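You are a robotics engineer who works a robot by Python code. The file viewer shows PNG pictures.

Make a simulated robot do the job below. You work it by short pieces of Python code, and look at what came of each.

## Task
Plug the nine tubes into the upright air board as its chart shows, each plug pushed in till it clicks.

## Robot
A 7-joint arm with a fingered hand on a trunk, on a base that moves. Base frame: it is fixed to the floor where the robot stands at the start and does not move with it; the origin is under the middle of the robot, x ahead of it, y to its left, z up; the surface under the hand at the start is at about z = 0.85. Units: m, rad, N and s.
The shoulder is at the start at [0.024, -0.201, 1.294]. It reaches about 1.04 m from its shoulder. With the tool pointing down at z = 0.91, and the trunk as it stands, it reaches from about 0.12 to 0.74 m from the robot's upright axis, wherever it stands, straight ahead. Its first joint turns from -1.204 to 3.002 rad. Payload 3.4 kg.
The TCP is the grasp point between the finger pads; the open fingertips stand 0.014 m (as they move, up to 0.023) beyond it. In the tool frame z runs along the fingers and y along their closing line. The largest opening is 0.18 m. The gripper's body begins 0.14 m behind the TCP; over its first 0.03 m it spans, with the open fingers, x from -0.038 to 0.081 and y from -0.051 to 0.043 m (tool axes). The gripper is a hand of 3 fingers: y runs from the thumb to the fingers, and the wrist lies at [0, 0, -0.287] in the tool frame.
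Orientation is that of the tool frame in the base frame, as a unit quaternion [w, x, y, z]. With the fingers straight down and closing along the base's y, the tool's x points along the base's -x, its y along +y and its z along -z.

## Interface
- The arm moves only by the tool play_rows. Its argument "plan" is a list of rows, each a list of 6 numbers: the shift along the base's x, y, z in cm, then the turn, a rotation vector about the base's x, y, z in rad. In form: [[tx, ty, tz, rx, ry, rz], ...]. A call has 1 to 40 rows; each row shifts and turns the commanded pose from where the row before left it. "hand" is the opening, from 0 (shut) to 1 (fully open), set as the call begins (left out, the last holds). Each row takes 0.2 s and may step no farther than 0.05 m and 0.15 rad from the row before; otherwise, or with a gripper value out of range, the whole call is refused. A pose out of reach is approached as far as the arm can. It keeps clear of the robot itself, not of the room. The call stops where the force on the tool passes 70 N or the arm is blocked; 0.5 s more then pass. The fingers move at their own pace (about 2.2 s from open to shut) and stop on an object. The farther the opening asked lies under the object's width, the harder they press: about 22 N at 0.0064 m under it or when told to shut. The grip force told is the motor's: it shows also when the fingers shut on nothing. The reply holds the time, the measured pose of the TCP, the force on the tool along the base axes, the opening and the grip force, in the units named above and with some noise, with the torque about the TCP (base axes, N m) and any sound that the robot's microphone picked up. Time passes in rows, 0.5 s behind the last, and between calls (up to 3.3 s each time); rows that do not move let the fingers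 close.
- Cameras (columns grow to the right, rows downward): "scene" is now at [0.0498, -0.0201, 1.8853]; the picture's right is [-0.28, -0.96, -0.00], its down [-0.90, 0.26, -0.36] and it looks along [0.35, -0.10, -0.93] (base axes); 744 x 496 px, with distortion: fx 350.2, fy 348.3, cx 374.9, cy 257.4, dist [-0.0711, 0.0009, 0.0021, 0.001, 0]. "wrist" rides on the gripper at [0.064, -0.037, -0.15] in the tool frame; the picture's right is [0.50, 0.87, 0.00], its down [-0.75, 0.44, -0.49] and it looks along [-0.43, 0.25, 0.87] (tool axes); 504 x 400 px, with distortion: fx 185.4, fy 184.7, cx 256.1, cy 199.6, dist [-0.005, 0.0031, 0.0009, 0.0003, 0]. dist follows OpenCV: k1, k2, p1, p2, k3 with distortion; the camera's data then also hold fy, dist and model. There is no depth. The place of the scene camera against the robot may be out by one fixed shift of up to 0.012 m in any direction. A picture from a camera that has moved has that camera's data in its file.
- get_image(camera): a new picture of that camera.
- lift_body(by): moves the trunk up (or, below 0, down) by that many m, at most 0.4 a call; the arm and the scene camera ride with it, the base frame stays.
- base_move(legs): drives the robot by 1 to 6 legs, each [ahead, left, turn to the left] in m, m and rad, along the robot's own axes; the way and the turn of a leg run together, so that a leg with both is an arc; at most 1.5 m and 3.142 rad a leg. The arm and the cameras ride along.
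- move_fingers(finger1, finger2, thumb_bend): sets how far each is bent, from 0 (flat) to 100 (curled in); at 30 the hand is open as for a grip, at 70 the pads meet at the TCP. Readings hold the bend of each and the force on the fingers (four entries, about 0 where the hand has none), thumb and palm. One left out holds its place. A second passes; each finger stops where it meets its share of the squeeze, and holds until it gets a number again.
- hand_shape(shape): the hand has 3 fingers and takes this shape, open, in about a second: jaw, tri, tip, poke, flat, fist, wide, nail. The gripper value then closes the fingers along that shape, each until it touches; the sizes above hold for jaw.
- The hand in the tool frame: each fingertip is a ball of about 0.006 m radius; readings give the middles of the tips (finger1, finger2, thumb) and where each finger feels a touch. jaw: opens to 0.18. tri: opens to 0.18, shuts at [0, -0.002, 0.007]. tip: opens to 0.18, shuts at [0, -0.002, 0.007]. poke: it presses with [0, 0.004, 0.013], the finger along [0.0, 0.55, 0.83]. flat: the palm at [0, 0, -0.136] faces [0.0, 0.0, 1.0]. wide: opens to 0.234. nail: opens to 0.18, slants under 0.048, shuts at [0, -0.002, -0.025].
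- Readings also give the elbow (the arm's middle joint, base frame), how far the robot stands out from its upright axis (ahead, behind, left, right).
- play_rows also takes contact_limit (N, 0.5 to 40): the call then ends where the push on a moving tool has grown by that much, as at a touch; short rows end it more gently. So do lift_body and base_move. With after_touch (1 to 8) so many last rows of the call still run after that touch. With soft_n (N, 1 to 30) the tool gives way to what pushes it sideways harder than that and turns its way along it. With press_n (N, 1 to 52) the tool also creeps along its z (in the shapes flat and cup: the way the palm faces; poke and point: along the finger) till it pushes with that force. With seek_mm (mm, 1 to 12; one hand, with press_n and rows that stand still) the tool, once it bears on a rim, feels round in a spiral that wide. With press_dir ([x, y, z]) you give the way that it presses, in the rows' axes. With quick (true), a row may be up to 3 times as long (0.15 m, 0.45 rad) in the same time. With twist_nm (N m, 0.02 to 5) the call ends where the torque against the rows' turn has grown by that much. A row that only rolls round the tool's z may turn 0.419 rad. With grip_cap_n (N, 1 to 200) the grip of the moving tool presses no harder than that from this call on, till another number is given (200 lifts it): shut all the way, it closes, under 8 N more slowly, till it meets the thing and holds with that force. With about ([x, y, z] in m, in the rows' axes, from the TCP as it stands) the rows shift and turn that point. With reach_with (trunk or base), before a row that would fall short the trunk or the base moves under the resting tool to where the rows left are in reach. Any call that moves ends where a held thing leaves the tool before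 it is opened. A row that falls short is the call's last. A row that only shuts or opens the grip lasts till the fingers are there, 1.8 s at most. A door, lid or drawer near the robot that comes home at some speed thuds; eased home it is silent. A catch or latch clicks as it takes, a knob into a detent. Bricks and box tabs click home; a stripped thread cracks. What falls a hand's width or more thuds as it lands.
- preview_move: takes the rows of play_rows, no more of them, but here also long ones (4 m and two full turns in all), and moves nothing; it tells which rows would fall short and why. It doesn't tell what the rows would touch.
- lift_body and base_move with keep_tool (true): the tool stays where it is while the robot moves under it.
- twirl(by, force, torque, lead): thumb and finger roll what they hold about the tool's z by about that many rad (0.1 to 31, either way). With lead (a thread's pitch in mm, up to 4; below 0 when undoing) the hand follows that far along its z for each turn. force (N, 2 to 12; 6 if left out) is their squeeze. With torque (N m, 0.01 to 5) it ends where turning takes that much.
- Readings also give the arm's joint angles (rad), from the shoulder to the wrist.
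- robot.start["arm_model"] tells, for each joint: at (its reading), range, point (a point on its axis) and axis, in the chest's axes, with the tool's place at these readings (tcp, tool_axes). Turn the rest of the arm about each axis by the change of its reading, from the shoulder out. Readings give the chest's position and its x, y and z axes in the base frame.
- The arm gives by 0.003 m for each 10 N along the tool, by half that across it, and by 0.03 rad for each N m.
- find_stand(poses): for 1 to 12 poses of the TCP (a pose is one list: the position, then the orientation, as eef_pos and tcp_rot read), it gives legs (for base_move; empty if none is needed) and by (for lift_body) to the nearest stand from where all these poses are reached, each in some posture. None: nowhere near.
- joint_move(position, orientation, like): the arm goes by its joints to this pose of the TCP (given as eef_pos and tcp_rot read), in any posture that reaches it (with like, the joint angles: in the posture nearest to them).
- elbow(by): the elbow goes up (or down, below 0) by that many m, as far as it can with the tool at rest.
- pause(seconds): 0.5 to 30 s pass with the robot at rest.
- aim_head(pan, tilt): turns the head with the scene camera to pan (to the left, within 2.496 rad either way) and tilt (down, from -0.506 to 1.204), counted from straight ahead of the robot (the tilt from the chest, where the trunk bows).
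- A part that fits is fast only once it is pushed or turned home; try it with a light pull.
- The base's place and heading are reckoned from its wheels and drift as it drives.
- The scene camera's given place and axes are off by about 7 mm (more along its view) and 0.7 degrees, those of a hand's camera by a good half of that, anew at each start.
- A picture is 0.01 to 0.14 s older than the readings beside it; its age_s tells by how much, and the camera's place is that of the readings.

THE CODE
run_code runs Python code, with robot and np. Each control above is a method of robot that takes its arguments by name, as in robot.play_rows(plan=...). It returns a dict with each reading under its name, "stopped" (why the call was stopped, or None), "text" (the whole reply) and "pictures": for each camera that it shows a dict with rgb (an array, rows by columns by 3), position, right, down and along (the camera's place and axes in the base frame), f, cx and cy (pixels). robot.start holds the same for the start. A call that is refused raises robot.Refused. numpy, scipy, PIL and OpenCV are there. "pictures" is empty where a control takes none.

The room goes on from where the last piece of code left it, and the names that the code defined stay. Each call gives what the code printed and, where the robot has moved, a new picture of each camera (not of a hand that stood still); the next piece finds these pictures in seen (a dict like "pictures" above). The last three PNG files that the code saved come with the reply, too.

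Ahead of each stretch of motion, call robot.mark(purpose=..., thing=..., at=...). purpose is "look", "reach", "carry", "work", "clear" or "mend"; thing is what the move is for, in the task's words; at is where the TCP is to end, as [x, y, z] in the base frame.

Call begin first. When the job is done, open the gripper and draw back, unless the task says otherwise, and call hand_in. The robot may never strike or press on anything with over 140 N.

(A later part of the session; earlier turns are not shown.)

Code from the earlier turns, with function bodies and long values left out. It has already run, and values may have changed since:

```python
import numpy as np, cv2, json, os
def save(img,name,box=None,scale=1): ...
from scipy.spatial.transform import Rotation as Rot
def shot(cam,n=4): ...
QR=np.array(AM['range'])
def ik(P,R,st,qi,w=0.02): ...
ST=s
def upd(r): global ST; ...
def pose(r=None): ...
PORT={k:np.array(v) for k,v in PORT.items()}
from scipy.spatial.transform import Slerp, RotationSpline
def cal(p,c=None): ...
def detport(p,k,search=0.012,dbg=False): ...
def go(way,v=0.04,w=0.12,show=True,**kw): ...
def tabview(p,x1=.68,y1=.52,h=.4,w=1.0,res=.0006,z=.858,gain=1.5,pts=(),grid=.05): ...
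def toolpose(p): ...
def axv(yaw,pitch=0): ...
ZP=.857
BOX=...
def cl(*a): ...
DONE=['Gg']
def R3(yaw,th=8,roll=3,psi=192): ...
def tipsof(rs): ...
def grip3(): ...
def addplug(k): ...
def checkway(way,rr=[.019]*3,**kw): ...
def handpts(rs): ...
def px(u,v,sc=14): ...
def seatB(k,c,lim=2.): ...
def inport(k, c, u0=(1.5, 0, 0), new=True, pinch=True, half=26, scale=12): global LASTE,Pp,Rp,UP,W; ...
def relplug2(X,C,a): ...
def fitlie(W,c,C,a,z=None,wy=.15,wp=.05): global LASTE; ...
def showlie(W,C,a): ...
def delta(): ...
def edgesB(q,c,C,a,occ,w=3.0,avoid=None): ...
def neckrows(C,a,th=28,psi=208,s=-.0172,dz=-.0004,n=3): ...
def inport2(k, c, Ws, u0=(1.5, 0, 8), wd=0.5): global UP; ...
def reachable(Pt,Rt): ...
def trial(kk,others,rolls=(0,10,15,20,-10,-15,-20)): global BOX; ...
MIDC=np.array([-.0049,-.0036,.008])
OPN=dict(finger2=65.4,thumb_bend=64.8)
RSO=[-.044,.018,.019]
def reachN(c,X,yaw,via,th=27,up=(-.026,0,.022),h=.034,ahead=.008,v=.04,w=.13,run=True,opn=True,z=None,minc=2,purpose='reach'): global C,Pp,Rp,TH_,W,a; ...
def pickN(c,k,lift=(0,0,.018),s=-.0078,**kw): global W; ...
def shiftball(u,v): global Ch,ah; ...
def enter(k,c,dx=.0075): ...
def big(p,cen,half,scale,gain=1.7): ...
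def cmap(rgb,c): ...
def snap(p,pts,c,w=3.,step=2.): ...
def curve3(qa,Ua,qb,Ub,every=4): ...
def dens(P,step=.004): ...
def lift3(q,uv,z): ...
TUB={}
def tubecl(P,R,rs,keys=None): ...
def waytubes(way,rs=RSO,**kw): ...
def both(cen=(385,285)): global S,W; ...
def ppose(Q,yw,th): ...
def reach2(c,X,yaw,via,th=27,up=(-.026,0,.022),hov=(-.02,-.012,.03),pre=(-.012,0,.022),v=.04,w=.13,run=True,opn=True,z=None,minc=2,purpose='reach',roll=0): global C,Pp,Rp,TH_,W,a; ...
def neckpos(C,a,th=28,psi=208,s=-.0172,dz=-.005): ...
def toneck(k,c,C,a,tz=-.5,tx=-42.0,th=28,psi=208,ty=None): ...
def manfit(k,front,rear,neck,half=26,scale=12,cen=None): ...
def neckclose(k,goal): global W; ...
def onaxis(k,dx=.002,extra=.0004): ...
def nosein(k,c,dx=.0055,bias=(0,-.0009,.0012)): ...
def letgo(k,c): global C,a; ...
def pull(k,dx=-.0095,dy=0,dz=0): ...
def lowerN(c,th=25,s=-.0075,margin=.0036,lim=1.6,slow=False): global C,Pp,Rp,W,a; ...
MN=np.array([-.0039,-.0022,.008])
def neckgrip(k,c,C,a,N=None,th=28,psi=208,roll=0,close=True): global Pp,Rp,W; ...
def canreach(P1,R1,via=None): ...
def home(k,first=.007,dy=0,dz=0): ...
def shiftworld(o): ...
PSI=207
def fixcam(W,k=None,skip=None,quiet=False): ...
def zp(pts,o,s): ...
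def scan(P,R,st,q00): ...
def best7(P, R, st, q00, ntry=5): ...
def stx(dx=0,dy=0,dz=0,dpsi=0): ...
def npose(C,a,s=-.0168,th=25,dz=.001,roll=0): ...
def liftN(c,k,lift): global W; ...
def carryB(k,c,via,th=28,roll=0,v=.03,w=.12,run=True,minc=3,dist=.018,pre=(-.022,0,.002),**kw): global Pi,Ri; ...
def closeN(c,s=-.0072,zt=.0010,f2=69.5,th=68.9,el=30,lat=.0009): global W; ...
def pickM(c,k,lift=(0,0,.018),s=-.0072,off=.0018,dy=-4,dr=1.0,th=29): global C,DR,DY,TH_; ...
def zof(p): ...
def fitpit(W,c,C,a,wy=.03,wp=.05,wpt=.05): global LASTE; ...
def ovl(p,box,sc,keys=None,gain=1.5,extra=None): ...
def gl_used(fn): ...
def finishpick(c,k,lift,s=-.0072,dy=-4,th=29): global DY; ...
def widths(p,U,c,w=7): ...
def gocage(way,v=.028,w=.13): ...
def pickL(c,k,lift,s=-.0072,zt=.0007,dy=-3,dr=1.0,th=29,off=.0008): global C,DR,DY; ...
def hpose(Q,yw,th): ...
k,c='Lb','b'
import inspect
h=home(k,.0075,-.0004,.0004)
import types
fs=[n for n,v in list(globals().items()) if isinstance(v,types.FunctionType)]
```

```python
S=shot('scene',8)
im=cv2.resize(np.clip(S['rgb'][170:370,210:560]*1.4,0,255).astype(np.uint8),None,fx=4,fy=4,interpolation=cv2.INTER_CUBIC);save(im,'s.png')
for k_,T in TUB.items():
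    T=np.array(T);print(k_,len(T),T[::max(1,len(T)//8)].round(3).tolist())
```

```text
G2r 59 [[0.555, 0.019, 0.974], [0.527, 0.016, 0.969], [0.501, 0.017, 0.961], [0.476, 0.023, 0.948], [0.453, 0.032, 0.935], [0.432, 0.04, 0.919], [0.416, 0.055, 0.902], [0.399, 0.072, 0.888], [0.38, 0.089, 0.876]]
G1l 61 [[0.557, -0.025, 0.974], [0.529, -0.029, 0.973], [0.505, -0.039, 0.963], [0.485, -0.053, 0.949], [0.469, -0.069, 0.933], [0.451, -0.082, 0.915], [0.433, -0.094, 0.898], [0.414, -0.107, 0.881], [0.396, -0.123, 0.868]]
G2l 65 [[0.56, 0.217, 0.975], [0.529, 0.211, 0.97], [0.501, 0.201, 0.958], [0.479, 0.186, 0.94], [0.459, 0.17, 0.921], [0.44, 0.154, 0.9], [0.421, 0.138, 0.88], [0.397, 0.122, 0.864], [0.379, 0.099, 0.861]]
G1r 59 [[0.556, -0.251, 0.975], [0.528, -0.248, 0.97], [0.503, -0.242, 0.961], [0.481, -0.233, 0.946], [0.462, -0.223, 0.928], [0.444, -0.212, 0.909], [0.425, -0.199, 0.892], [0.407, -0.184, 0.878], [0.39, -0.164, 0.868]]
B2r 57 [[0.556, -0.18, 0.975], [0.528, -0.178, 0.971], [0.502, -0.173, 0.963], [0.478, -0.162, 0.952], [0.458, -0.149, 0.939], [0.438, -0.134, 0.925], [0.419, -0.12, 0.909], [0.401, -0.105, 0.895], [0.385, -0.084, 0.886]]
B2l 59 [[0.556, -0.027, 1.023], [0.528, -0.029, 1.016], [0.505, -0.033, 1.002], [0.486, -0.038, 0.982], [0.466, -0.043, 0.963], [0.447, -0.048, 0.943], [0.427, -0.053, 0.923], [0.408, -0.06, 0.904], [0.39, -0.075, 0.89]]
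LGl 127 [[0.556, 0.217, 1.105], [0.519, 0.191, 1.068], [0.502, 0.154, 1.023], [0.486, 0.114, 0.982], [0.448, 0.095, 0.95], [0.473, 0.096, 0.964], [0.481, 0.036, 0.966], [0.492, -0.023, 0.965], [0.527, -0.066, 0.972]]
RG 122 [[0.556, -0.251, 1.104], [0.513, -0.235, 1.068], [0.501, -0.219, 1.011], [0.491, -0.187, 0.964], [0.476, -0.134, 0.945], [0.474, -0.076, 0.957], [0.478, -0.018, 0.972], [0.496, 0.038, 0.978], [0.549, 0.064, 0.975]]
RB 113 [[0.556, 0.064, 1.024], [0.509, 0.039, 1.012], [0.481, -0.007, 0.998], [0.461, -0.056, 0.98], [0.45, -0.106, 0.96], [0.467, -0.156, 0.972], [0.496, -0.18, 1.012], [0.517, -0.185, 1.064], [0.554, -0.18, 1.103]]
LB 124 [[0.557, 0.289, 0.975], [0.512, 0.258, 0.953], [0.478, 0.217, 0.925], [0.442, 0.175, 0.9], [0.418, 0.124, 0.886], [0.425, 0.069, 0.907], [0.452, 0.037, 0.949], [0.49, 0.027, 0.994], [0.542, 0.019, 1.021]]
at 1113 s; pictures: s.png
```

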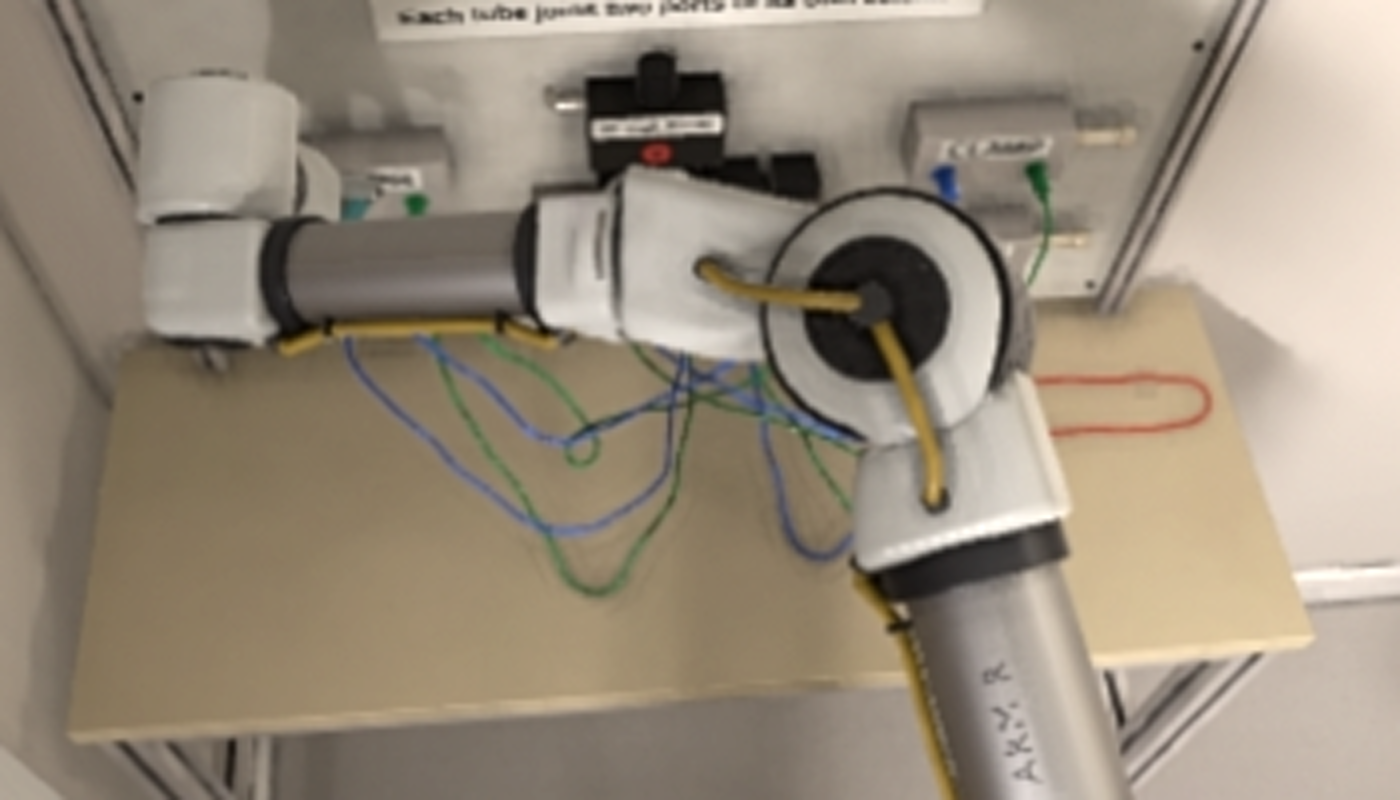

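```python
print(PSI,MIDC,MN)
H=handpts(RSO);print((H*1e3).round(0).astype(int).tolist())
print([ (j['range']) for j in robot.start['arm_model']['joints']] if 'joints' in robot.start['arm_model'] else robot.start['arm_model'])
```

```text
207 [-0.0049 -0.0036  0.008 ] [-0.0039 -0.0022  0.008 ]
[[-39, -22, -70, 9], [-35, -20, -65, 9], [-31, -18, -60, 9], [-28, -16, -55, 9], [-24, -14, -50, 9], [-21, -12, -45, 9], [-17, -10, -40, 9], [-17, -10, -40, 9], [-10, -6, -44, 10], [-2, -1, -49, 10], [6, 4, -53, 10], [14, 8, -57, 11], [22, 12, -62, 12], [29, 17, -66, 12], [29, 17, -66, 12], [30, 17, -78, 12], [31, 18, -91, 13], [31, 18, -103, 13], [32, 18, -115, 13], [32, 19, -128, 14], [33, 19, -140, 14], [-16, 9, 7, 6], [-18, 10, 2, 7], [-21, 12, -2, 7], [-23, 13, -7, 7], [-26, 15, -12, 8], [-29, 16, -16, 8], [-31, 18, -21, 8], [-31, 18, -21, 8], [-35, 20, -29, 9], [-39, 22, -37, 9], [-42, 24, -46, 10], [-46, 27, -54, 11], [-50, 29, -62, 11], [-54, 31, -70, 12], [-54, 31, -70, 12], [-50, 29, -82, 12], [-47, 27, -93, 13], [-43, 25, -105, 13], [-40, 23, -117, 13], [-36, 21, -128, 14], [-33, 19, -140, 14], [0, -19, 7, 6], [0, -22, 2, 7], [0, -25, -2, 7], [0, -28, -7, 7], [0, -31, -12, 8], [0, -34, -16, 8], [0, -37, -21, 8], [0, -37, -21, 8], [0, -41, -29, 9], [0, -46, -37, 9], [0, -50, -46, 10], [0, -54, -54, 11], [0, -58, -62, 11], [0, -62, -70, 12], [0, -62, -70, 12], [0, -58, -82, 12], [0, -54, -93, 13], [0, -50, -105, 13], [0, -46, -117, 13], [0, -42, -128, 14], [0, -38, -140, 14], [26, 15, -150, 24], [-26, 15, -150, 24], [0, -30, -150, 24], [26, 15, -170, 24], [-26, 15, -170, 24], [0, -30, -170, 24], [26, 15, -190, 24], [-26, 15, -190, 24], [0, -30, -190, 24], [66, -38, -160, 20], [0, 0, -210, 40], [0, 0, -250, 45], [0, 0, -287, 70]]
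{'at': [2.093, -0.00192, -1.25105, 1.21876, 1.9792, -2.00957, -0.17471], 'range': [[-1.15192, 2.96706], [-0.40143, 2.56563], [-2.56563, 2.56563], [0.03491, 2.51327], [-2.86234, 2.86234], [-2.00713, 2.00713], [-3.00197, 3.00197]], 'point': [[0.016, -0.1242, 0.0007], [0.016, -0.1991, 0.0008], [0.1159, -0.1988, 0.0587], [0.3438, -0.1676, 0.2025], [0.3885, -0.0766, 0.263], [0.4898, 0.1274, 0.3673], [0.4909, 0.1272, 0.3123]], 'axis': [[0.0, -1.0, 0.0014], [0.5015, -0.0013, -0.8652], [0.8652, 0.0026, 0.5015], [-0.4755, -0.3132, 0.822], [0.1489, 0.8923, 0.4261], [0.9846, -0.1739, 0.0201], [0.0201, -0.002, -0.9998]], 'slides': [False, False, False, False, False, False, False], 'tcp': [0.4956, 0.1268, 0.0801], 'tool_axes': [[-0.9998, 0.0, -0.0201], [0.0, 1.0, -0.002], [0.0201, -0.002, -0.9998]]}
at 1113 s; pictures: none, as the robot has not moved
```

```python
for nm_,X in (('front',(.495,-.20)),('rear',(.538,-.20))):
  for th_ in (29,36,45,55):
    for dy_ in (-15,0,15):
        Cc=np.array([X[0],X[1],ZP]);aa=axv(91);R_=R3(91+dy_,th_,0,PSI);P_=Cc-.007*aa-R_@MIDC
        print(nm_,th_,dy_,cl(P_,R_,RSO),{k_:v_ for k_,v_ in tubecl(P_,R_,RSO).items() if v_[0]<25})
q00=np.array(ST['joint angles'])
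Cc=np.array([.495,-.2,ZP]);aa=axv(91);R_=R3(88,29,0,PSI);P_=Cc-.007*aa-R_@MIDC
for dx_,dy_,dp in ((0,0,0),(0,-.13,0),(0,-.26,0),(0,-.4,0),(.1,-.26,0),(.1,-.4,0),(0,-.55,0),(.1,-.55,0),(0,-.26,20),(0,-.4,20),(0.1,-.55,25)):
    r_=best7(P_,R_,stx(dx_,dy_,0,dp),q00);print(dx_,dy_,dp,None if r_ is None else r_.round(2))
```

```text
front 29 -15 tGg -13.0 #59 {'G1r': (-5.3, 59), 'RG': (18.5, 0)}
front 29 0 tGg -13.3 #60 {'G1r': (-11.5, 60), 'RG': (18.5, 0)}
front 29 15 G -20.0 #72 {'G1r': (-7.4, 61), 'RG': (18.3, 0)}
front 36 -15 tGg -3.2 #59 {'G1r': (-8.0, 31)}
front 36 0 tGg -10.7 #59 {'G1r': (-4.9, 31)}
front 36 15 G -20.0 #72 {'G1r': (-6.9, 60)}
front 45 -15 tGg 11.9 #58 {'G1r': (-5.9, 31)}
front 45 0 tGg 6.0 #59 {'G1r': (3.3, 0)}
front 45 15 postR -22.0 #75 {'G1r': (7.9, 0)}
front 55 -15 tGg 28.2 #57 {'G1r': (3.7, 31)}
front 55 0 postR 19.0 #72 {'G1r': (12.2, 0)}
front 55 15 postR -14.2 #75 {'G1r': (15.6, 0)}
rear 29 -15 pGg -8.8 #59 {'G1r': (-1.6, 37), 'RG': (14.1, 37)}
rear 29 0 G -20.0 #72 {'G1r': (-12.1, 37), 'RG': (22.5, 37)}
rear 29 15 C -49.3 #75 {'G1r': (-8.8, 37)}
rear 36 -15 pGg 1.7 #59 {'G1r': (-10.9, 37)}
rear 36 0 postR -10.5 #75 {'G1r': (-7.3, 36)}
rear 36 15 postR -56.5 #75 {'G1r': (2.3, 36)}
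rear 45 -15 tGg 14.1 #0 {'G1r': (-5.5, 36)}
rear 45 0 postR -16.2 #72 {'G1r': (3.9, 34)}
rear 45 15 postR -59.5 #75 {'G1r': (14.3, 34)}
rear 55 -15 tGg 18.4 #0 {'G1r': (4.3, 34)}
rear 55 0 postR -20.0 #72 {'G1r': (17.5, 34)}
rear 55 15 postR -32.9 #74 {}
0 0 0 [ 0.98  0.77 -0.84  1.11  1.57 -1.51 -3.41]
0 -0.13 0 [ 1.    0.74 -1.01  1.36  1.57 -1.36 -3.12]
0 -0.26 0 [ 1.13  0.62 -1.27  1.45  1.57 -1.19 -2.88]
0 -0.4 0 [ 1.25  0.39 -1.49  1.39  1.57 -1.05 -2.68]
0.1 -0.26 0 [ 1.26  0.85 -1.59  1.86  1.57 -0.95 -2.64]
0.1 -0.4 0 [ 1.53  0.52 -1.96  1.81  1.57 -0.69 -2.34]
0 -0.55 0 [ 1.3   0.05 -1.56  1.12  1.57 -0.99 -2.59]
0.1 -0.55 0 [ 1.54  0.17 -1.98  1.59  1.57 -0.65 -2.17]
0 -0.26 20 [ 0.86  1.1  -1.04  1.74  1.57 -1.09 -2.76]
0 -0.4 20 [ 1.3   0.89 -1.61  1.7   1.57 -0.87 -2.49]
0.1 -0.55 25 [ 1.86  0.53 -2.53  1.92  1.18 -0.25 -1.53]
at 1113 s; pictures: none, as the robot has not moved
```

```python
P,R=pose()
way=[(P+[-.022,0,.03],R),(np.array([.45,.275,1.175]),R)]
B0=dict(BOX);BOX.pop('tLb');BOX.pop('pLb');ok=checkway(way,RSO,v=.04,w=.13);BOX.update(B0);waytubes(way,v=.04,w=.13)
for yy in np.arange(.275,0,-.04): print(round(yy,3),cl(np.array([.45,yy,1.175]),R,RSO),min(v_[0] for v_ in tubecl(np.array([.45,yy,1.175]),R,RSO).values()))
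if ok>2:
    robot.mark(purpose='clear',thing='plug in port LIFTER',at=[.45,.275,1.175])
    upd(robot.move_fingers(**OPN));grip3()
    go(way,v=.04,w=.13,show=False);grip3()
    W_L=shot('wrist',6);S_L=shot('scene',8)
```

```text
way: 6 rows, least clearance L 26.0 #21 at row 0 | every row is in reach
  tubes {}
0.275 tLb 82.0 #21 110.8
0.235 tLb 87.3 #21 100.5
0.195 tLg 91.5 #21 99.9
0.155 tLg 97.8 #21 105.4
0.115 tLg 117.3 #21 122.4
0.075 reg 120.6 #21 146.9
0.035 reg 120.6 #21 159.3
  F 0.0 0.0 0.0 tips [[-38.6, -21.9, -70.0], [-14.3, 8.5, 6.4], [0.3, -19.6, 7.8]] touch [None, None, None] ft [0.09, -0.06, -0.17] t 1113.8  []
  F 0.0 0.1 0.0 tips [[-38.6, -21.9, -70.0], [-14.3, 8.5, 6.4], [0.3, -19.6, 7.8]] touch [None, None, None] ft [-0.3, 0.2, 0.4] t 1115.5  []
at 1116 s; pictures: scene, wrist
```

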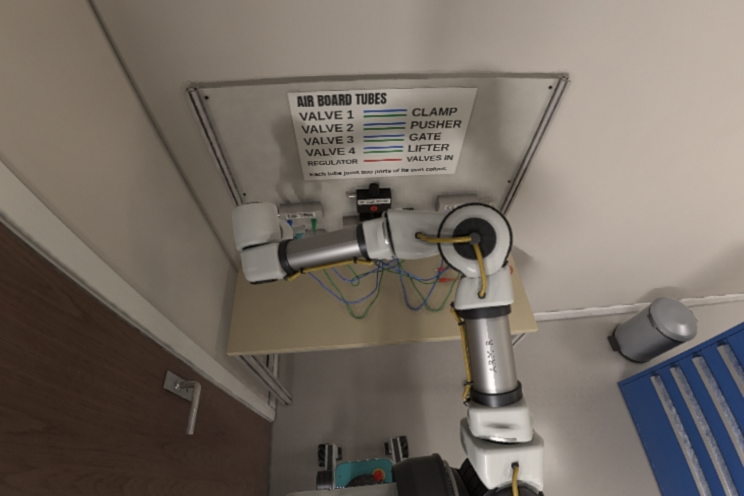

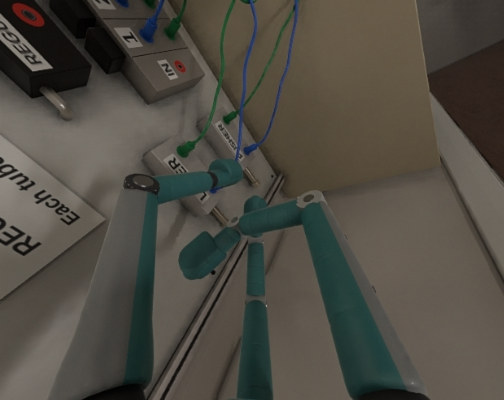

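```python
q00=np.array(ST['joint angles']);print(q00)
def tp(Cc,yw,th_,roll=0,psi=PSI): R_=R3(yw,th_,roll,psi);return np.array(Cc)-R_@MIDC,R_
tests={'pick':tp((.495,-.207,ZP),88,33),'Ir':tp((.565,.1107,.999),0,28,-15),'Rr':tp((.565,.038,1.143),0,28),'p2a':tp((.34,-.2,ZP),-100,29),'p2b':tp((.36,-.3,ZP),0,29),'p2c':tp((.33,-.05,ZP),-130,29),'p2d':tp((.36,.3,ZP),100,29)}
def ikb(P_,R_,st,q0_):
    best=None
    for tr in range(6):
        q_,e_=ik(P_,R_,st,q0_+(np.random.randn(7)*.4 if tr else 0),w=.005)
        if e_<.01 and q_[5]<0 and q_[4]>0:
            m=np.minimum(q_-QR[:,0],QR[:,1]-q_).min()
            if best is None or m>best[0]: best=(m,q_)
    return best
for dx_,dy_ in ((0,-.26),(.04,-.26),(.04,-.3),(.08,-.26)):
    print(dx_,dy_)
    for n_,(P_,R_) in tests.items():
        b=ikb(P_,R_,stx(dx_,dy_),q00);print('   ',n_,None if b is None else (round(b[0],2),b[1].round(2)))
```

```text
[ 2.197  0.038 -1.92   1.735  1.634 -1.215 -0.393]
0 -0.26
    pick (np.float64(0.06), array([ 1.1 ,  0.64, -1.24,  1.43,  1.63, -1.16, -2.94]))
    Ir None
    Rr (np.float64(0.33), array([ 1.87, -0.07, -1.75,  1.26,  1.42, -1.36, -0.67]))
    p2a (np.float64(0.38), array([ 1.7 ,  0.06, -2.19,  1.65,  1.72, -1.46,  1.21]))
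    p2b (np.float64(0.19), array([ 1.38,  0.93, -2.07,  2.32,  0.46, -1.23, -0.31]))
    p2c (np.float64(0.16), array([ 1.5 , -0.24, -1.98,  1.03,  1.9 , -1.67,  1.46]))
    p2d None
0.04 -0.26
    pick (np.float64(0.14), array([ 1.28,  0.75, -1.56,  1.61,  1.76, -0.95, -2.86]))
    Ir None
    Rr (np.float64(0.37), array([ 1.93, -0.03, -1.79,  1.44,  1.45, -1.34, -0.54]))
    p2a (np.float64(0.41), array([ 1.69,  0.1 , -2.16,  1.79,  1.68, -1.48,  1.32]))
    p2b (np.float64(0.1), array([ 1.63,  0.87, -2.43,  2.41,  0.37, -1.17, -0.07]))
    p2c (np.float64(0.24), array([ 1.49, -0.16, -1.92,  1.25,  1.85, -1.67,  1.62]))
    p2d (np.float64(0.05), array([ 1.29, -0.35, -1.69,  1.06,  1.51, -0.94, -2.42]))
0.04 -0.3
    pick (np.float64(0.23), array([ 1.19,  0.68, -1.44,  1.62,  1.63, -1.01, -2.77]))
    Ir None
    Rr (np.float64(0.23), array([ 2.05, -0.17, -1.94,  1.31,  1.64, -1.21, -0.56]))
    p2a (np.float64(0.35), array([ 1.54,  0.08, -1.98,  1.7 ,  1.59, -1.66,  1.34]))
    p2b (np.float64(0.12), array([ 1.36,  0.84, -2.11,  2.4 ,  0.41, -1.35, -0.18]))
    p2c (np.float64(0.13), array([ 1.44, -0.27, -1.86,  1.09,  1.8 , -1.73,  1.59]))
    p2d None
0.08 -0.26
    pick (np.float64(0.24), array([ 1.23,  0.83, -1.54,  1.78,  1.66, -0.93, -2.77]))
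    Ir (np.float64(0.02), array([ 1.51, -0.38, -1.71,  1.08,  1.05, -1.63, -0.62]))
    Rr (np.float64(0.42), array([ 1.86,  0.02, -1.67,  1.59,  1.35, -1.47, -0.45]))
    p2a (np.float64(0.32), array([ 1.78,  0.05, -2.24,  1.91,  1.74, -1.36,  1.42]))
    p2b (np.float64(0.02), array([ 0.66,  0.99, -1.44,  2.49,  0.25, -1.52, -0.55]))
    p2c (np.float64(0.24), array([ 1.58, -0.16, -2.01,  1.41,  1.95, -1.55,  1.71]))
    p2d (np.float64(0.1), array([ 1.14, -0.3 , -1.56,  1.22,  1.25, -1.06, -2.29]))
at 1116 s; pictures: none, as the robot has not moved
```

```python
for rl in (0,-8,-15):
    P_,R_=tp((.567,.1107,.999),0,28,rl,208);print(rl,cl(P_,R_,RSO),cl(P_+[.003,0,0],R_,[-.044,.012,.012]))
tests={'pick':tp((.495,-.207,ZP),88,33),'pick75':tp((.495,-.207,ZP),76,33),'Ir':tp((.567,.1107,.999),0,28,-12),'Ir0':tp((.567,.1107,.999),0,28,0),'Rr':tp((.567,.038,1.143),0,28),'p2a':tp((.34,-.2,ZP),-100,29),'p2b':tp((.36,-.3,ZP),0,29)}
for dx_,dy_,dp,dz_ in ((.06,-.2,0,0),(.08,-.2,0,0),(.10,-.2,0,0),(.10,-.24,0,0),(.06,-.2,0,-.06),(.06,-.24,0,-.1),(0,-.24,15,0),(0,-.24,25,0),(.03,-.26,20,0)):
    out=[]
    for n_,(P_,R_) in tests.items():
        b=ikb(P_,R_,stx(dx_,dy_,dz_,dp),q00);out.append((n_,None if b is None else float(round(b[0],2))))
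    print(dx_,dy_,dp,dz_,out)
```

```text
0 p1b 0.6 #48 p1b 4.2 #50
-8 p1b 6.1 #48 p1b 10.9 #50
-15 p1b 11.3 #48 valves 12.5 #21
0.06 -0.2 0 0 [('pick', 0.04), ('pick75', 0.37), ('Ir', 0.2), ('Ir0', 0.37), ('Rr', 0.51), ('p2a', 0.44), ('p2b', 0.06)]
0.08 -0.2 0 0 [('pick', 0.1), ('pick75', 0.42), ('Ir', 0.24), ('Ir0', 0.34), ('Rr', 0.54), ('p2a', 0.41), ('p2b', 0.02)]
0.1 -0.2 0 0 [('pick', 0.12), ('pick75', 0.46), ('Ir', 0.23), ('Ir0', 0.35), ('Rr', 0.57), ('p2a', 0.43), ('p2b', None)]
0.1 -0.24 0 0 [('pick', 0.22), ('pick75', 0.55), ('Ir', 0.13), ('Ir0', 0.28), ('Rr', 0.47), ('p2a', 0.41), ('p2b', None)]
0.06 -0.2 0 -0.06 [('pick', 0.11), ('pick75', 0.43), ('Ir', 0.23), ('Ir0', 0.38), ('Rr', 0.54), ('p2a', 0.45), ('p2b', None)]
0.06 -0.24 0 -0.1 [('pick', 0.25), ('pick75', 0.54), ('Ir', 0.1), ('Ir0', 0.26), ('Rr', 0.41), ('p2a', 0.31), ('p2b', None)]
0 -0.24 15 0 [('pick', 0.04), ('pick75', 0.42), ('Ir', 0.39), ('Ir0', 0.5), ('Rr', 0.58), ('p2a', 0.45), ('p2b', 0.07)]
0 -0.24 25 0 [('pick', 0.06), ('pick75', 0.45), ('Ir', 0.4), ('Ir0', 0.61), ('Rr', 0.55), ('p2a', 0.32), ('p2b', None)]
0.03 -0.26 20 0 [('pick', 0.16), ('pick75', 0.55), ('Ir', 0.45), ('Ir0', 0.62), ('Rr', 0.58), ('p2a', 0.42), ('p2b', None)]
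at 1116 s; pictures: none, as the robot has not moved
```

```python
RSR=[-.044,.026,.026]
tr_=tipsof(RSR);MR=(tr_[1]+tr_[2])/2;print(tr_,MR,np.linalg.norm(tr_[1]-tr_[2]))
def rk(x,y,yw,th_=29,z=.8503+.0065,psi=210): R_=R3(yw,th_,0,psi);return np.array([x,y,z])-R_@MR,R_
for yw in (60,70,80):
  for th_ in (29,36):
    for yy in (-.275,-.29):
        P_,R_=rk(.531,yy,yw,th_);print(yw,th_,yy,cl(P_,R_,RSR),{k_:v_ for k_,v_ in tubecl(P_,R_,RSR).items() if v_[0]<25},(P_+tr_[1:]@R_.T).round(4).tolist())
tests={'rake0':rk(.531,-.285,75,32),'rake1':rk(.35,-.32,75,32),'pick':tp((.36,-.26,ZP),80,29),'pick50':tp((.36,-.26,ZP),50,29),'Ir':tp((.567,.1107,.999),0,28,-12),'Rr':tp((.567,.038,1.143),0,28),'p2a':tp((.34,-.2,ZP),-100,29),'mid':tp((.36,0,1.08),20,29)}
for dx_,dy_,dp,dz_ in ((.03,-.2,0,0),(.05,-.2,0,0),(.05,-.23,0,0),(.07,-.2,0,0),(.04,-.17,0,0),(0,-.24,15,0)):
    out=[]
    for n_,(P_,R_) in tests.items():
        b=ikb(P_,R_,stx(dx_,dy_,dz_,dp),q00);out.append((n_,None if b is None else float(round(b[0],2))))
    print(dx_,dy_,dp,dz_,out)
save(tabview(cal(S_L),x1=.66,y1=.52,h=.4,w=1.0,res=.0007,z=.854),'s.png')
```

```text
[[-0.0381 -0.022   0.007 ]
 [-0.0225  0.013   0.007 ]
 [ 0.     -0.026   0.007 ]] [-0.0113 -0.0065  0.007 ] 0.045032990751225924
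60 29 -0.275 G 19.6 #57 {'G1r': (19.9, 34)} [[0.5115, -0.2637, 0.8568], [0.5505, -0.2863, 0.8568]]
60 29 -0.29 G 20.6 #57 {} [[0.5115, -0.2787, 0.8568], [0.5505, -0.3013, 0.8568]]
60 36 -0.275 G 26.1 #57 {} [[0.5115, -0.2637, 0.8568], [0.5505, -0.2863, 0.8568]]
60 36 -0.29 postR 26.5 #55 {} [[0.5115, -0.2787, 0.8568], [0.5505, -0.3013, 0.8568]]
70 29 -0.275 G 13.1 #58 {} [[0.5098, -0.2673, 0.8568], [0.5522, -0.2827, 0.8568]]
70 29 -0.29 G 13.5 #57 {} [[0.5098, -0.2823, 0.8568], [0.5522, -0.2977, 0.8568]]
70 36 -0.275 G 18.8 #57 {} [[0.5098, -0.2673, 0.8568], [0.5522, -0.2827, 0.8568]]
70 36 -0.29 G 20.9 #57 {} [[0.5098, -0.2823, 0.8568], [0.5522, -0.2977, 0.8568]]
80 29 -0.275 G 5.9 #58 {} [[0.5088, -0.2711, 0.8568], [0.5532, -0.2789, 0.8568]]
80 29 -0.29 G 5.9 #58 {} [[0.5088, -0.2861, 0.8568], [0.5532, -0.2939, 0.8568]]
80 36 -0.275 G 10.4 #58 {} [[0.5088, -0.2711, 0.8568], [0.5532, -0.2789, 0.8568]]
80 36 -0.29 G 13.5 #58 {} [[0.5088, -0.2861, 0.8568], [0.5532, -0.2939, 0.8568]]
0.03 -0.2 0 0 [('rake0', 0.02), ('rake1', 0.17), ('pick', 0.39), ('pick50', 0.22), ('Ir', 0.15), ('Rr', 0.52), ('p2a', 0.34), ('mid', 0.13)]
0.05 -0.2 0 0 [('rake0', 0.04), ('rake1', 0.2), ('pick', 0.32), ('pick50', 0.18), ('Ir', 0.2), ('Rr', 0.51), ('p2a', 0.43), ('mid', 0.09)]
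0.05 -0.23 0 0 [('rake0', 0.15), ('rake1', 0.32), ('pick', 0.33), ('pick50', 0.17), ('Ir', 0.11), ('Rr', 0.44), ('p2a', 0.46), ('mid', 0.15)]
0.07 -0.2 0 0 [('rake0', 0.05), ('rake1', 0.21), ('pick', 0.3), ('pick50', 0.14), ('Ir', 0.21), ('Rr', 0.56), ('p2a', 0.4), ('mid', 0.04)]
0.04 -0.17 0 0 [('rake0', None), ('rake1', 0.07), ('pick', 0.3), ('pick50', 0.22), ('Ir', 0.29), ('Rr', 0.57), ('p2a', 0.14), ('mid', 0.06)]
0 -0.24 15 0 [('rake0', 0.09), ('rake1', 0.31), ('pick', 0.33), ('pick50', 0.17), ('Ir', 0.38), ('Rr', 0.66), ('p2a', 0.39), ('mid', 0.14)]
at 1116 s; pictures: s.png
```

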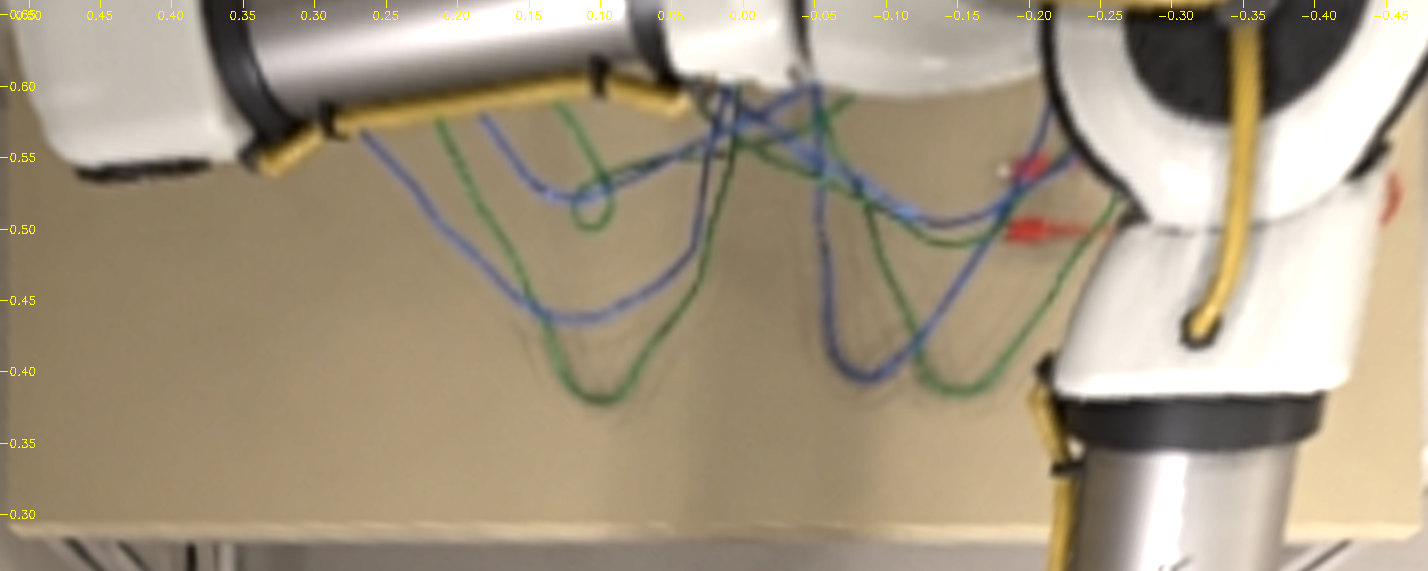

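```python
P,R=pose()
for t_ in (.3,.6,1): print(cl(P+t_*np.array([.05,-.21,0]),R,RSO))
robot.mark(purpose='reach',thing='red tube',at=(P+[.05,-.21,0]).round(3).tolist())
upd(robot.base_move(legs=[[.05,-.21,0]]));print(ST['stopped'],ST['robot x, y, heading'],pose()[0])
W_R=shot('wrist',8);S_R=shot('scene',8)
for nm_,p_ in (('wL',W_L),('sL',S_L),('wR',W_R),('sR',S_R)):
    q=cal(p_);o=[]
    for j in PORT:
        t=detport(q,j,.014)
        if t is not None: o.append((j,((t[1]-PORT[j])*1e3).round(1)[1:].tolist(),round(t[2]*1e3,1),round(t[3]*1e3,2)))
    print(nm_,q['position'].round(3),o)
```

```text
tLg 80.3 #21
tLg 81.2 #21
reg 71.2 #21
None [-0.1031, -0.0921, 0.0] [0.4999 0.0602 1.175 ]
wL [0.344 0.216 1.287] [('Lg', [-2.6, -0.3], np.float64(9.3), np.float64(0.26)), ('Pb', [-3.4, -0.0], np.float64(9.3), np.float64(0.38)), ('Pg', [-3.1, -0.0], np.float64(9.1), np.float64(0.47)), ('Rr', [-1.3, -0.8], np.float64(9.6), np.float64(0.16)), ('Ir', [-2.3, -0.1], np.float64(9.9), np.float64(0.46)), ('1b', [-2.2, 0.2], np.float64(9.5), np.float64(0.47)), ('1g', [-2.2, -0.4], np.float64(9.4), np.float64(0.47))]
sL [-0.087  0.107  1.903] [('Lb', [-1.8, 0.1], np.float64(9.2), np.float64(0.39)), ('Lg', [-0.9, -0.9], np.float64(9.1), np.float64(0.4)), ('Rr', [-0.2, 0.7], np.float64(10.3), np.float64(0.15))]
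wR [0.394 0.003 1.289] [('Lb', [-5.1, 0.3], np.float64(9.4), np.float64(0.46)), ('Lg', [-4.3, 0.4], np.float64(9.3), np.float64(0.37)), ('Pg', [-7.0, -2.4], np.float64(8.2), np.float64(0.6)), ('Ir', [-4.5, 0.0], np.float64(10.3), np.float64(0.5)), ('1b', [-4.2, 0.5], np.float64(9.5), np.float64(0.25)), ('2b', [-4.2, 0.3], np.float64(9.6), np.float64(0.31)), ('3b', [-4.0, 0.3], np.float64(9.6), np.float64(0.42)), ('4b', [-3.8, 0.1], np.float64(9.8), np.float64(0.39))]
sR [-0.036 -0.108  1.903] [('Lb', [-4.0, -1.2], np.float64(9.4), np.float64(0.46)), ('Rr', [-3.9, 6.2], np.float64(8.9), np.float64(0.2))]
at 1118 s; pictures: scene, wrist
```

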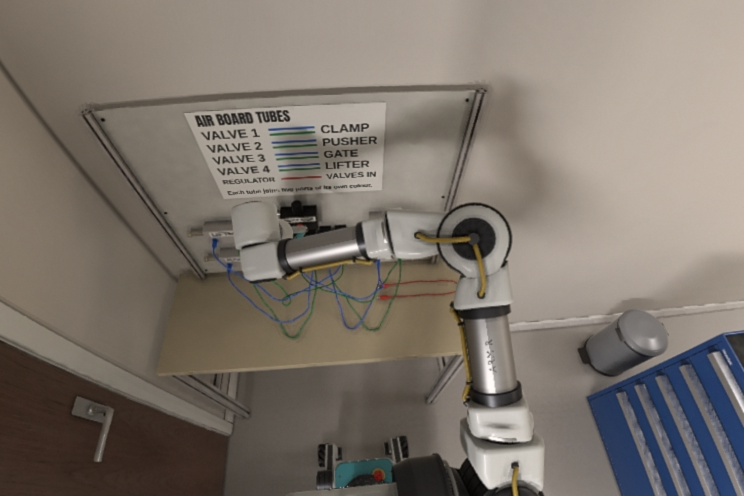

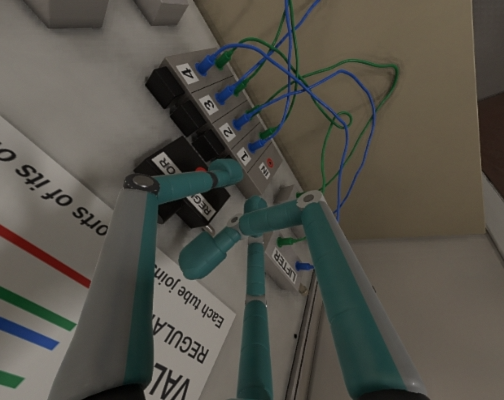

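```python
shiftworld((0,-.0038,0))
save(tabview(cal(S_R),x1=.64,y1=-.08,h=.37,w=.42,res=.0004,z=.853),'s.png')
save(ovl(W_R,(200,0,420,290),4),'w.png')
save(ovl(S_R,(200,225,470,360),5),'s2.png')
```

```text
at 1118 s; pictures: s.png, w.png, s2.png
```

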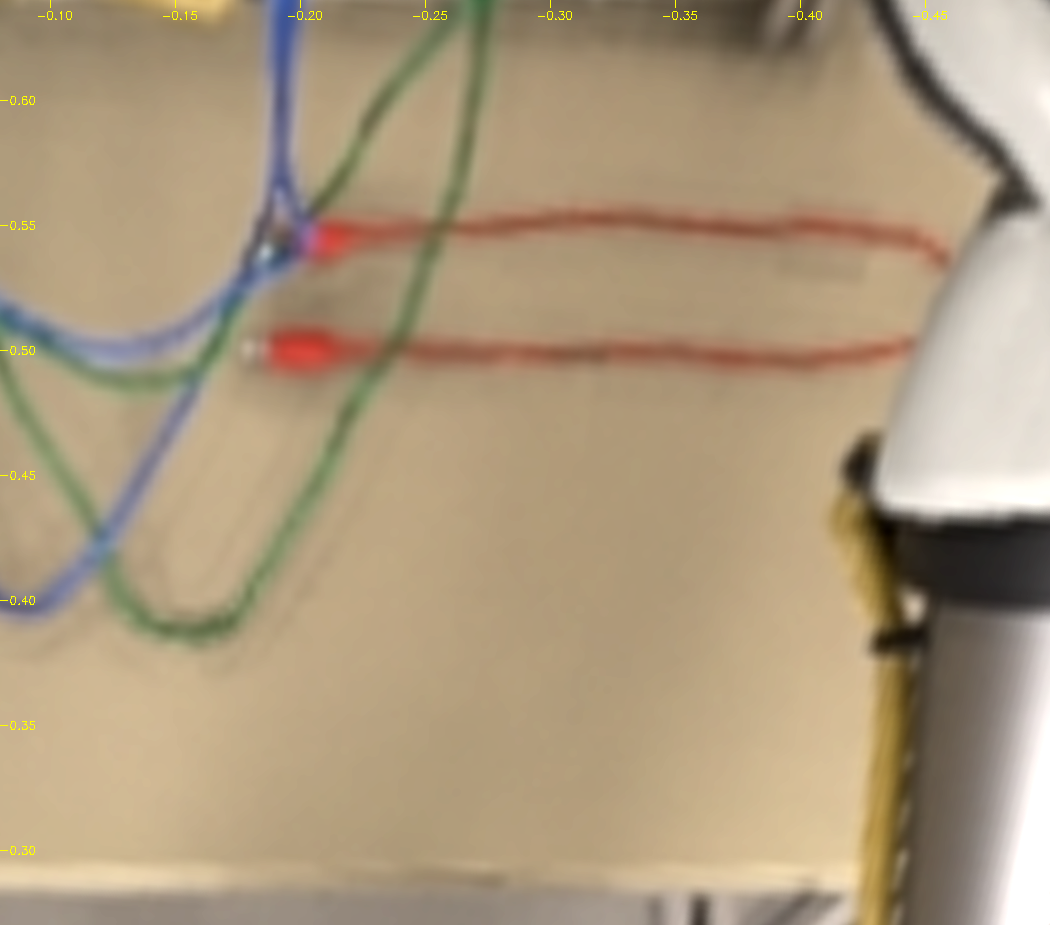

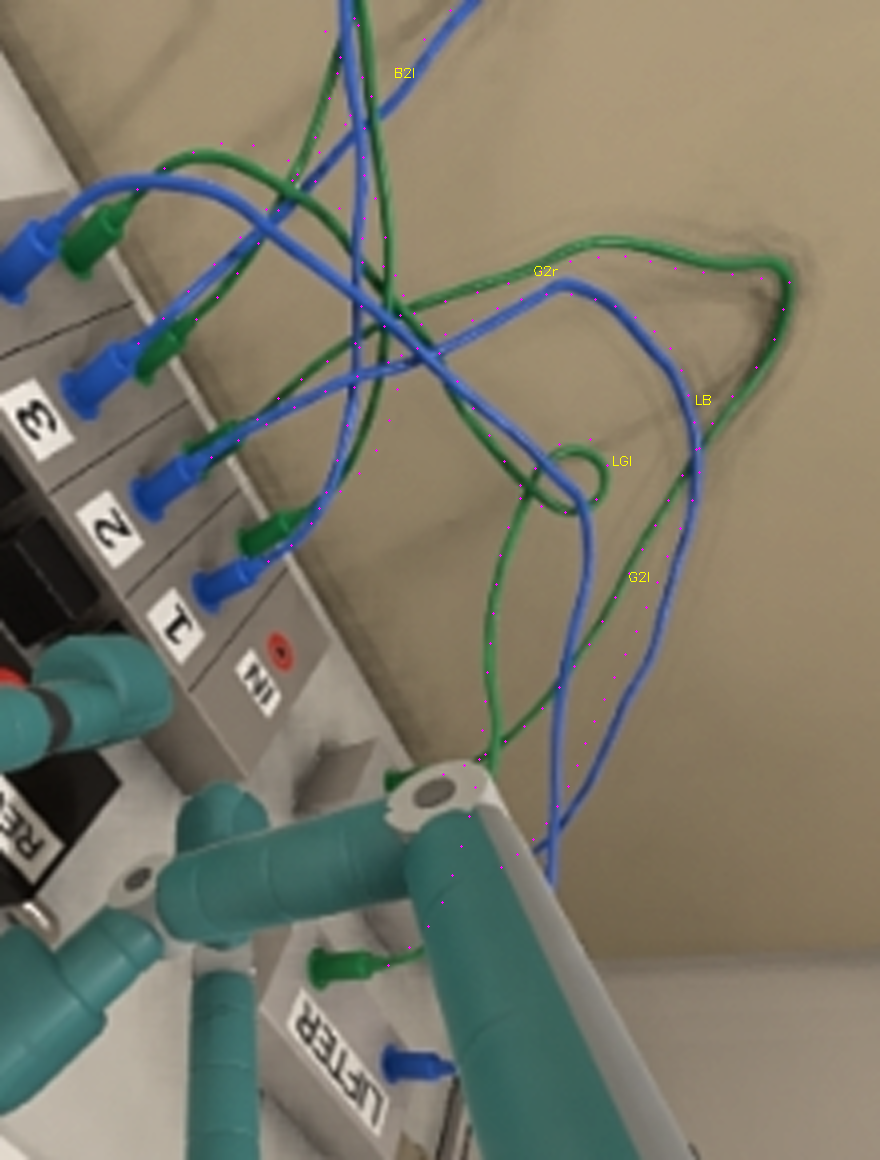

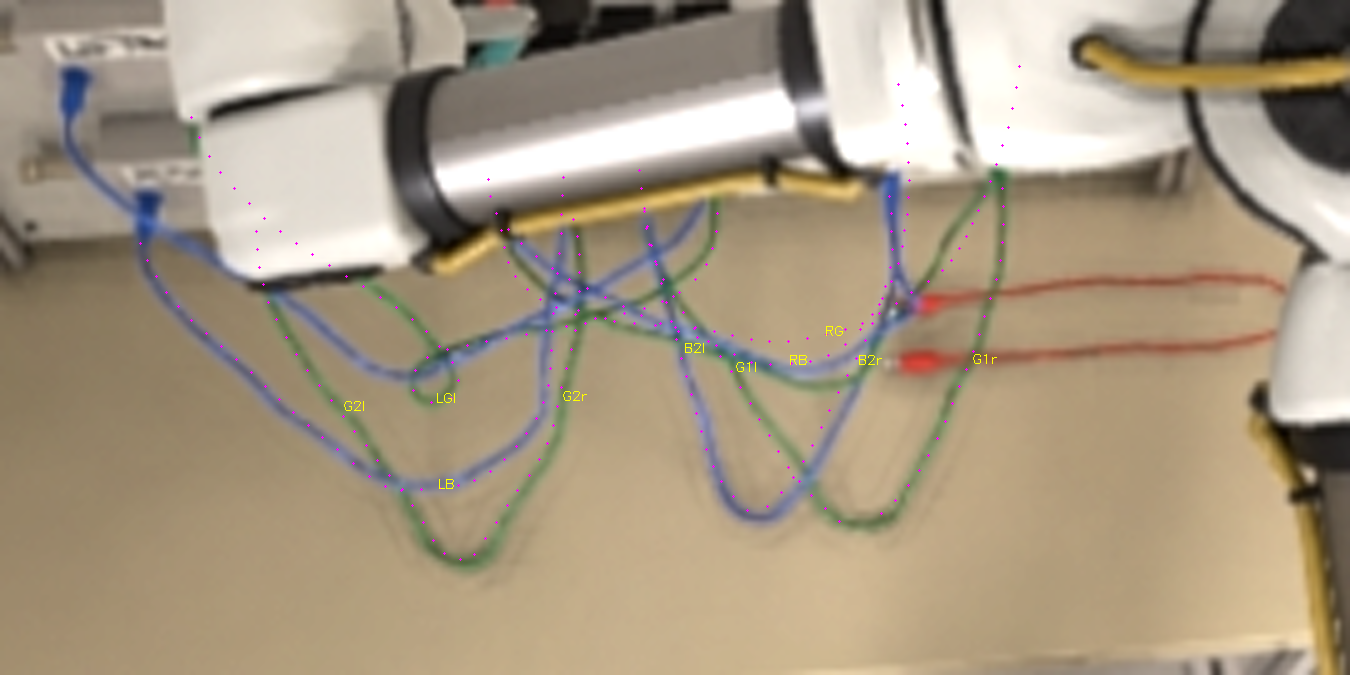

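```python
qa,qb=cal(W_R),cal(S_R)
Ua=snap(qa,zp([(60,220),(110,187),(160,180),(215,195),(265,228),(357,295),(430,357),(510,430),(575,495),(590,550),(578,630),(562,700),(555,800)],(200,0),4),'b',w=1.5)
Ub=snap(qb,zp([(705,205),(670,243),(600,285),(520,330),(450,362),(400,375),(365,362),(330,330),(280,295),(210,255),(160,225),(100,185),(72,140)],(200,225),5),'b',w=1.5)
o=curve3(qa,Ua,qb,Ub,every=7);print(o.round(1))
RSR=[-.044,.027,.027];tr_=tipsof(RSR);MR=(tr_[1]+tr_[2])/2
for yw,th_ in ((60,36),(65,36),(65,40),(70,40)):
    P_,R_=rk(.5435,-.287,yw,th_);print(yw,th_,cl(P_,R_,RSR),{k_:v_ for k_,v_ in tubecl(P_,R_,RSR).items() if v_[0]<25},(P_+tr_[1:]@R_.T).round(4).tolist(),reachable(P_,R_))
```

```text
[[ 214.8   54.8  555.2  -72.4 1026.1    8.3   52.7]
 [ 226.2   46.6  538.8  -70.7 1018.6    2.4   29.5]
 [ 240.    45.   522.7  -61.3 1015.2    0.1   11. ]
 [ 253.7   47.9  508.5  -48.2 1015.3    0.1   10.9]
 [ 265.3   56.   503.   -33.8 1007.6    0.1   12.8]
 [ 276.5   64.4  496.   -18.1 1004.5    0.    11.2]
 [ 287.7   72.8  489.3   -2.   999.4    0.2   15. ]
 [ 298.3   81.9  481.6   14.9 1000.2    0.1   15.1]
 [ 308.7   91.3  477.    33.2  990.7    0.1   14.7]
 [ 319.1  100.6  470.7   52.2  985.6    0.1   13.3]
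 [ 329.9  109.7  463.3   71.9  981.1    0.    12.8]
 [ 340.1  119.8  456.6   93.4  976.7    0.1   16.2]
 [ 346.2  131.6  457.1  118.8  965.1    0.     9.7]
 [ 345.8  145.4  464.   139.1  970.2    0.1    9.1]
 [ 342.8  159.1  471.8  152.6  988.6    0.     7.9]
 [ 339.6  172.8  479.8  166.  1006.4    0.2    9.6]
 [ 338.5  186.8  483.8  178.3 1027.6    0.     6.9]]
60 36 G 19.0 #57 {} [[0.5233, -0.2753, 0.8568], [0.5637, -0.2987, 0.8568]] every row is in reach
65 36 G 15.5 #57 {} [[0.5223, -0.2771, 0.8568], [0.5647, -0.2969, 0.8568]] every row is in reach
65 40 postR 17.9 #55 {} [[0.5223, -0.2771, 0.8568], [0.5647, -0.2969, 0.8568]] every row is in reach
70 40 postR 16.4 #57 {} [[0.5215, -0.279, 0.8568], [0.5655, -0.295, 0.8568]] every row is in reach
at 1118 s; pictures: scene, wrist
```

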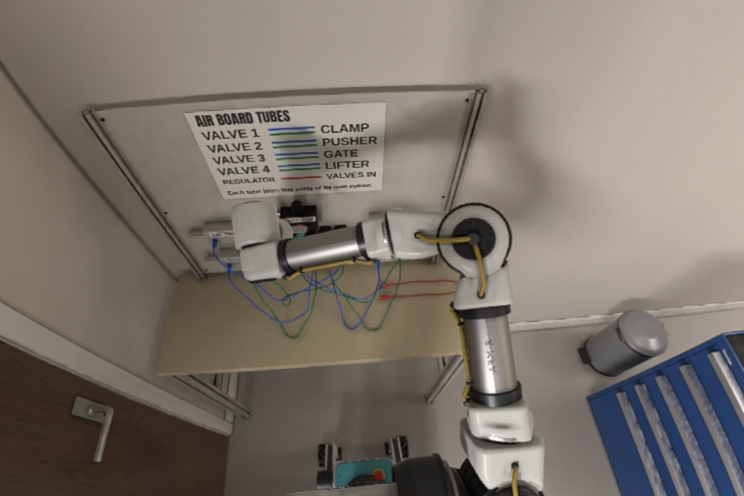

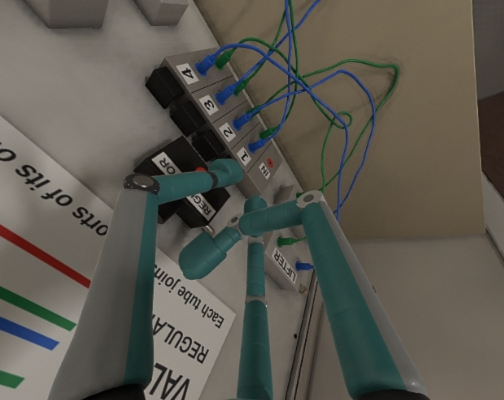

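```python
TUB['FB']=dens(np.r_[o[:,2:5]/1e3,[[.505,.235,1.06],[.525,.272,1.09],[.556,.285,1.104]]])
P0_,R0_=rk(.5435,-.287,65,36)
Ph_=P0_+[-.012,-.012,.022]
P,R=pose();sl=Slerp([0,1],Rot.from_matrix([R,R0_]))
way=[(np.array([.44,-.08,1.13]),sl(.2).as_matrix()),(np.array([.42,-.24,1.03]),sl(.6).as_matrix()),(np.array([.47,-.315,.925]),sl(.92).as_matrix()),(Ph_,R0_)]
ok=checkway(way,RSR,v=.045,w=.13);waytubes(way,RSR,v=.045,w=.13);print(Ph_)
```

```text
way: 15 rows, least clearance G 12.2 #55 at row 14 | every row is in reach
  tubes {}
[ 0.5251 -0.3126  0.8765]
at 1118 s; pictures: scene, wrist
```

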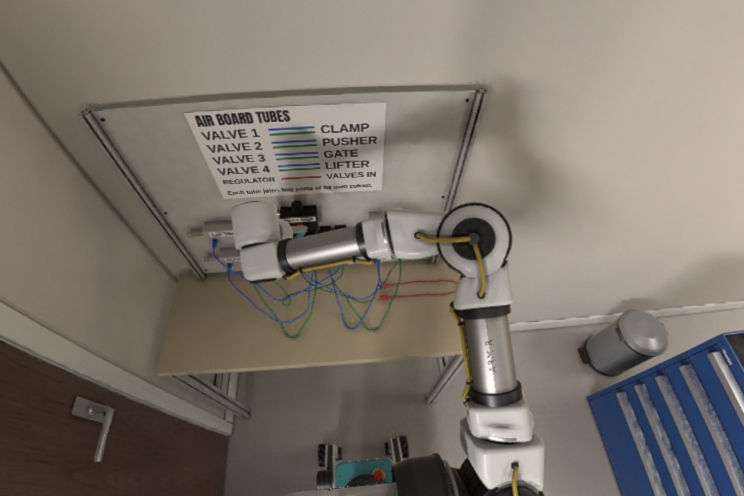

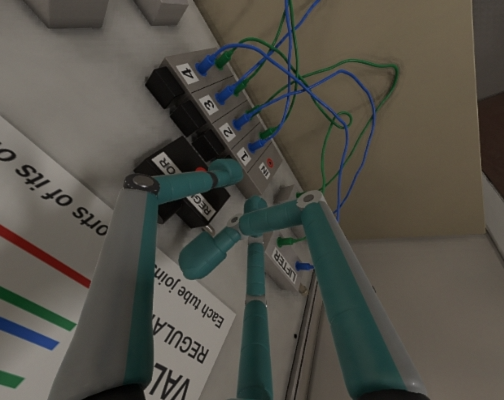

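```python
robot.mark(purpose='reach',thing='red tube',at=P0_.round(3).tolist())
upd(robot.move_fingers(finger2=61.0,thumb_bend=61.6));grip3()
go(way,v=.045,w=.13,show=False);grip3();print(ST['joint angles'])
W=shot('wrist',6);Pp,Rp=toolpose(W);f=np.array(ST['fingertips']);print((Pp+f@Rp.T).round(4))
save(tabview(cal(W),x1=.60,y1=-.17,h=.15,w=.2,res=.0002,z=.8525,grid=.02,gain=1.8),'w.png')
```

```text
F 0.1 0.1 0.1 tips [[-38.6, -21.9, -70.0], [-23.6, 13.1, 7.0], [0.0, -28.0, 7.8]] touch [None, None, None] ft [-0.06, -0.23, -0.29] t 1118.7  []
  F 0.0 0.0 0.0 tips [[-38.6, -21.9, -70.0], [-23.6, 13.1, 7.0], [0.0, -28.0, 7.8]] touch [None, None, None] ft [0.9, -0.7, 0.0] t 1122.2  []
[1.592, 1.011, -1.99, 1.73, 1.915, -0.609, -2.765]
[[ 0.5215 -0.3191  0.9595]
 [ 0.5098 -0.2902  0.8795]
 [ 0.5529 -0.3099  0.8788]]
at 1122 s; pictures: scene, wrist, w.png
```

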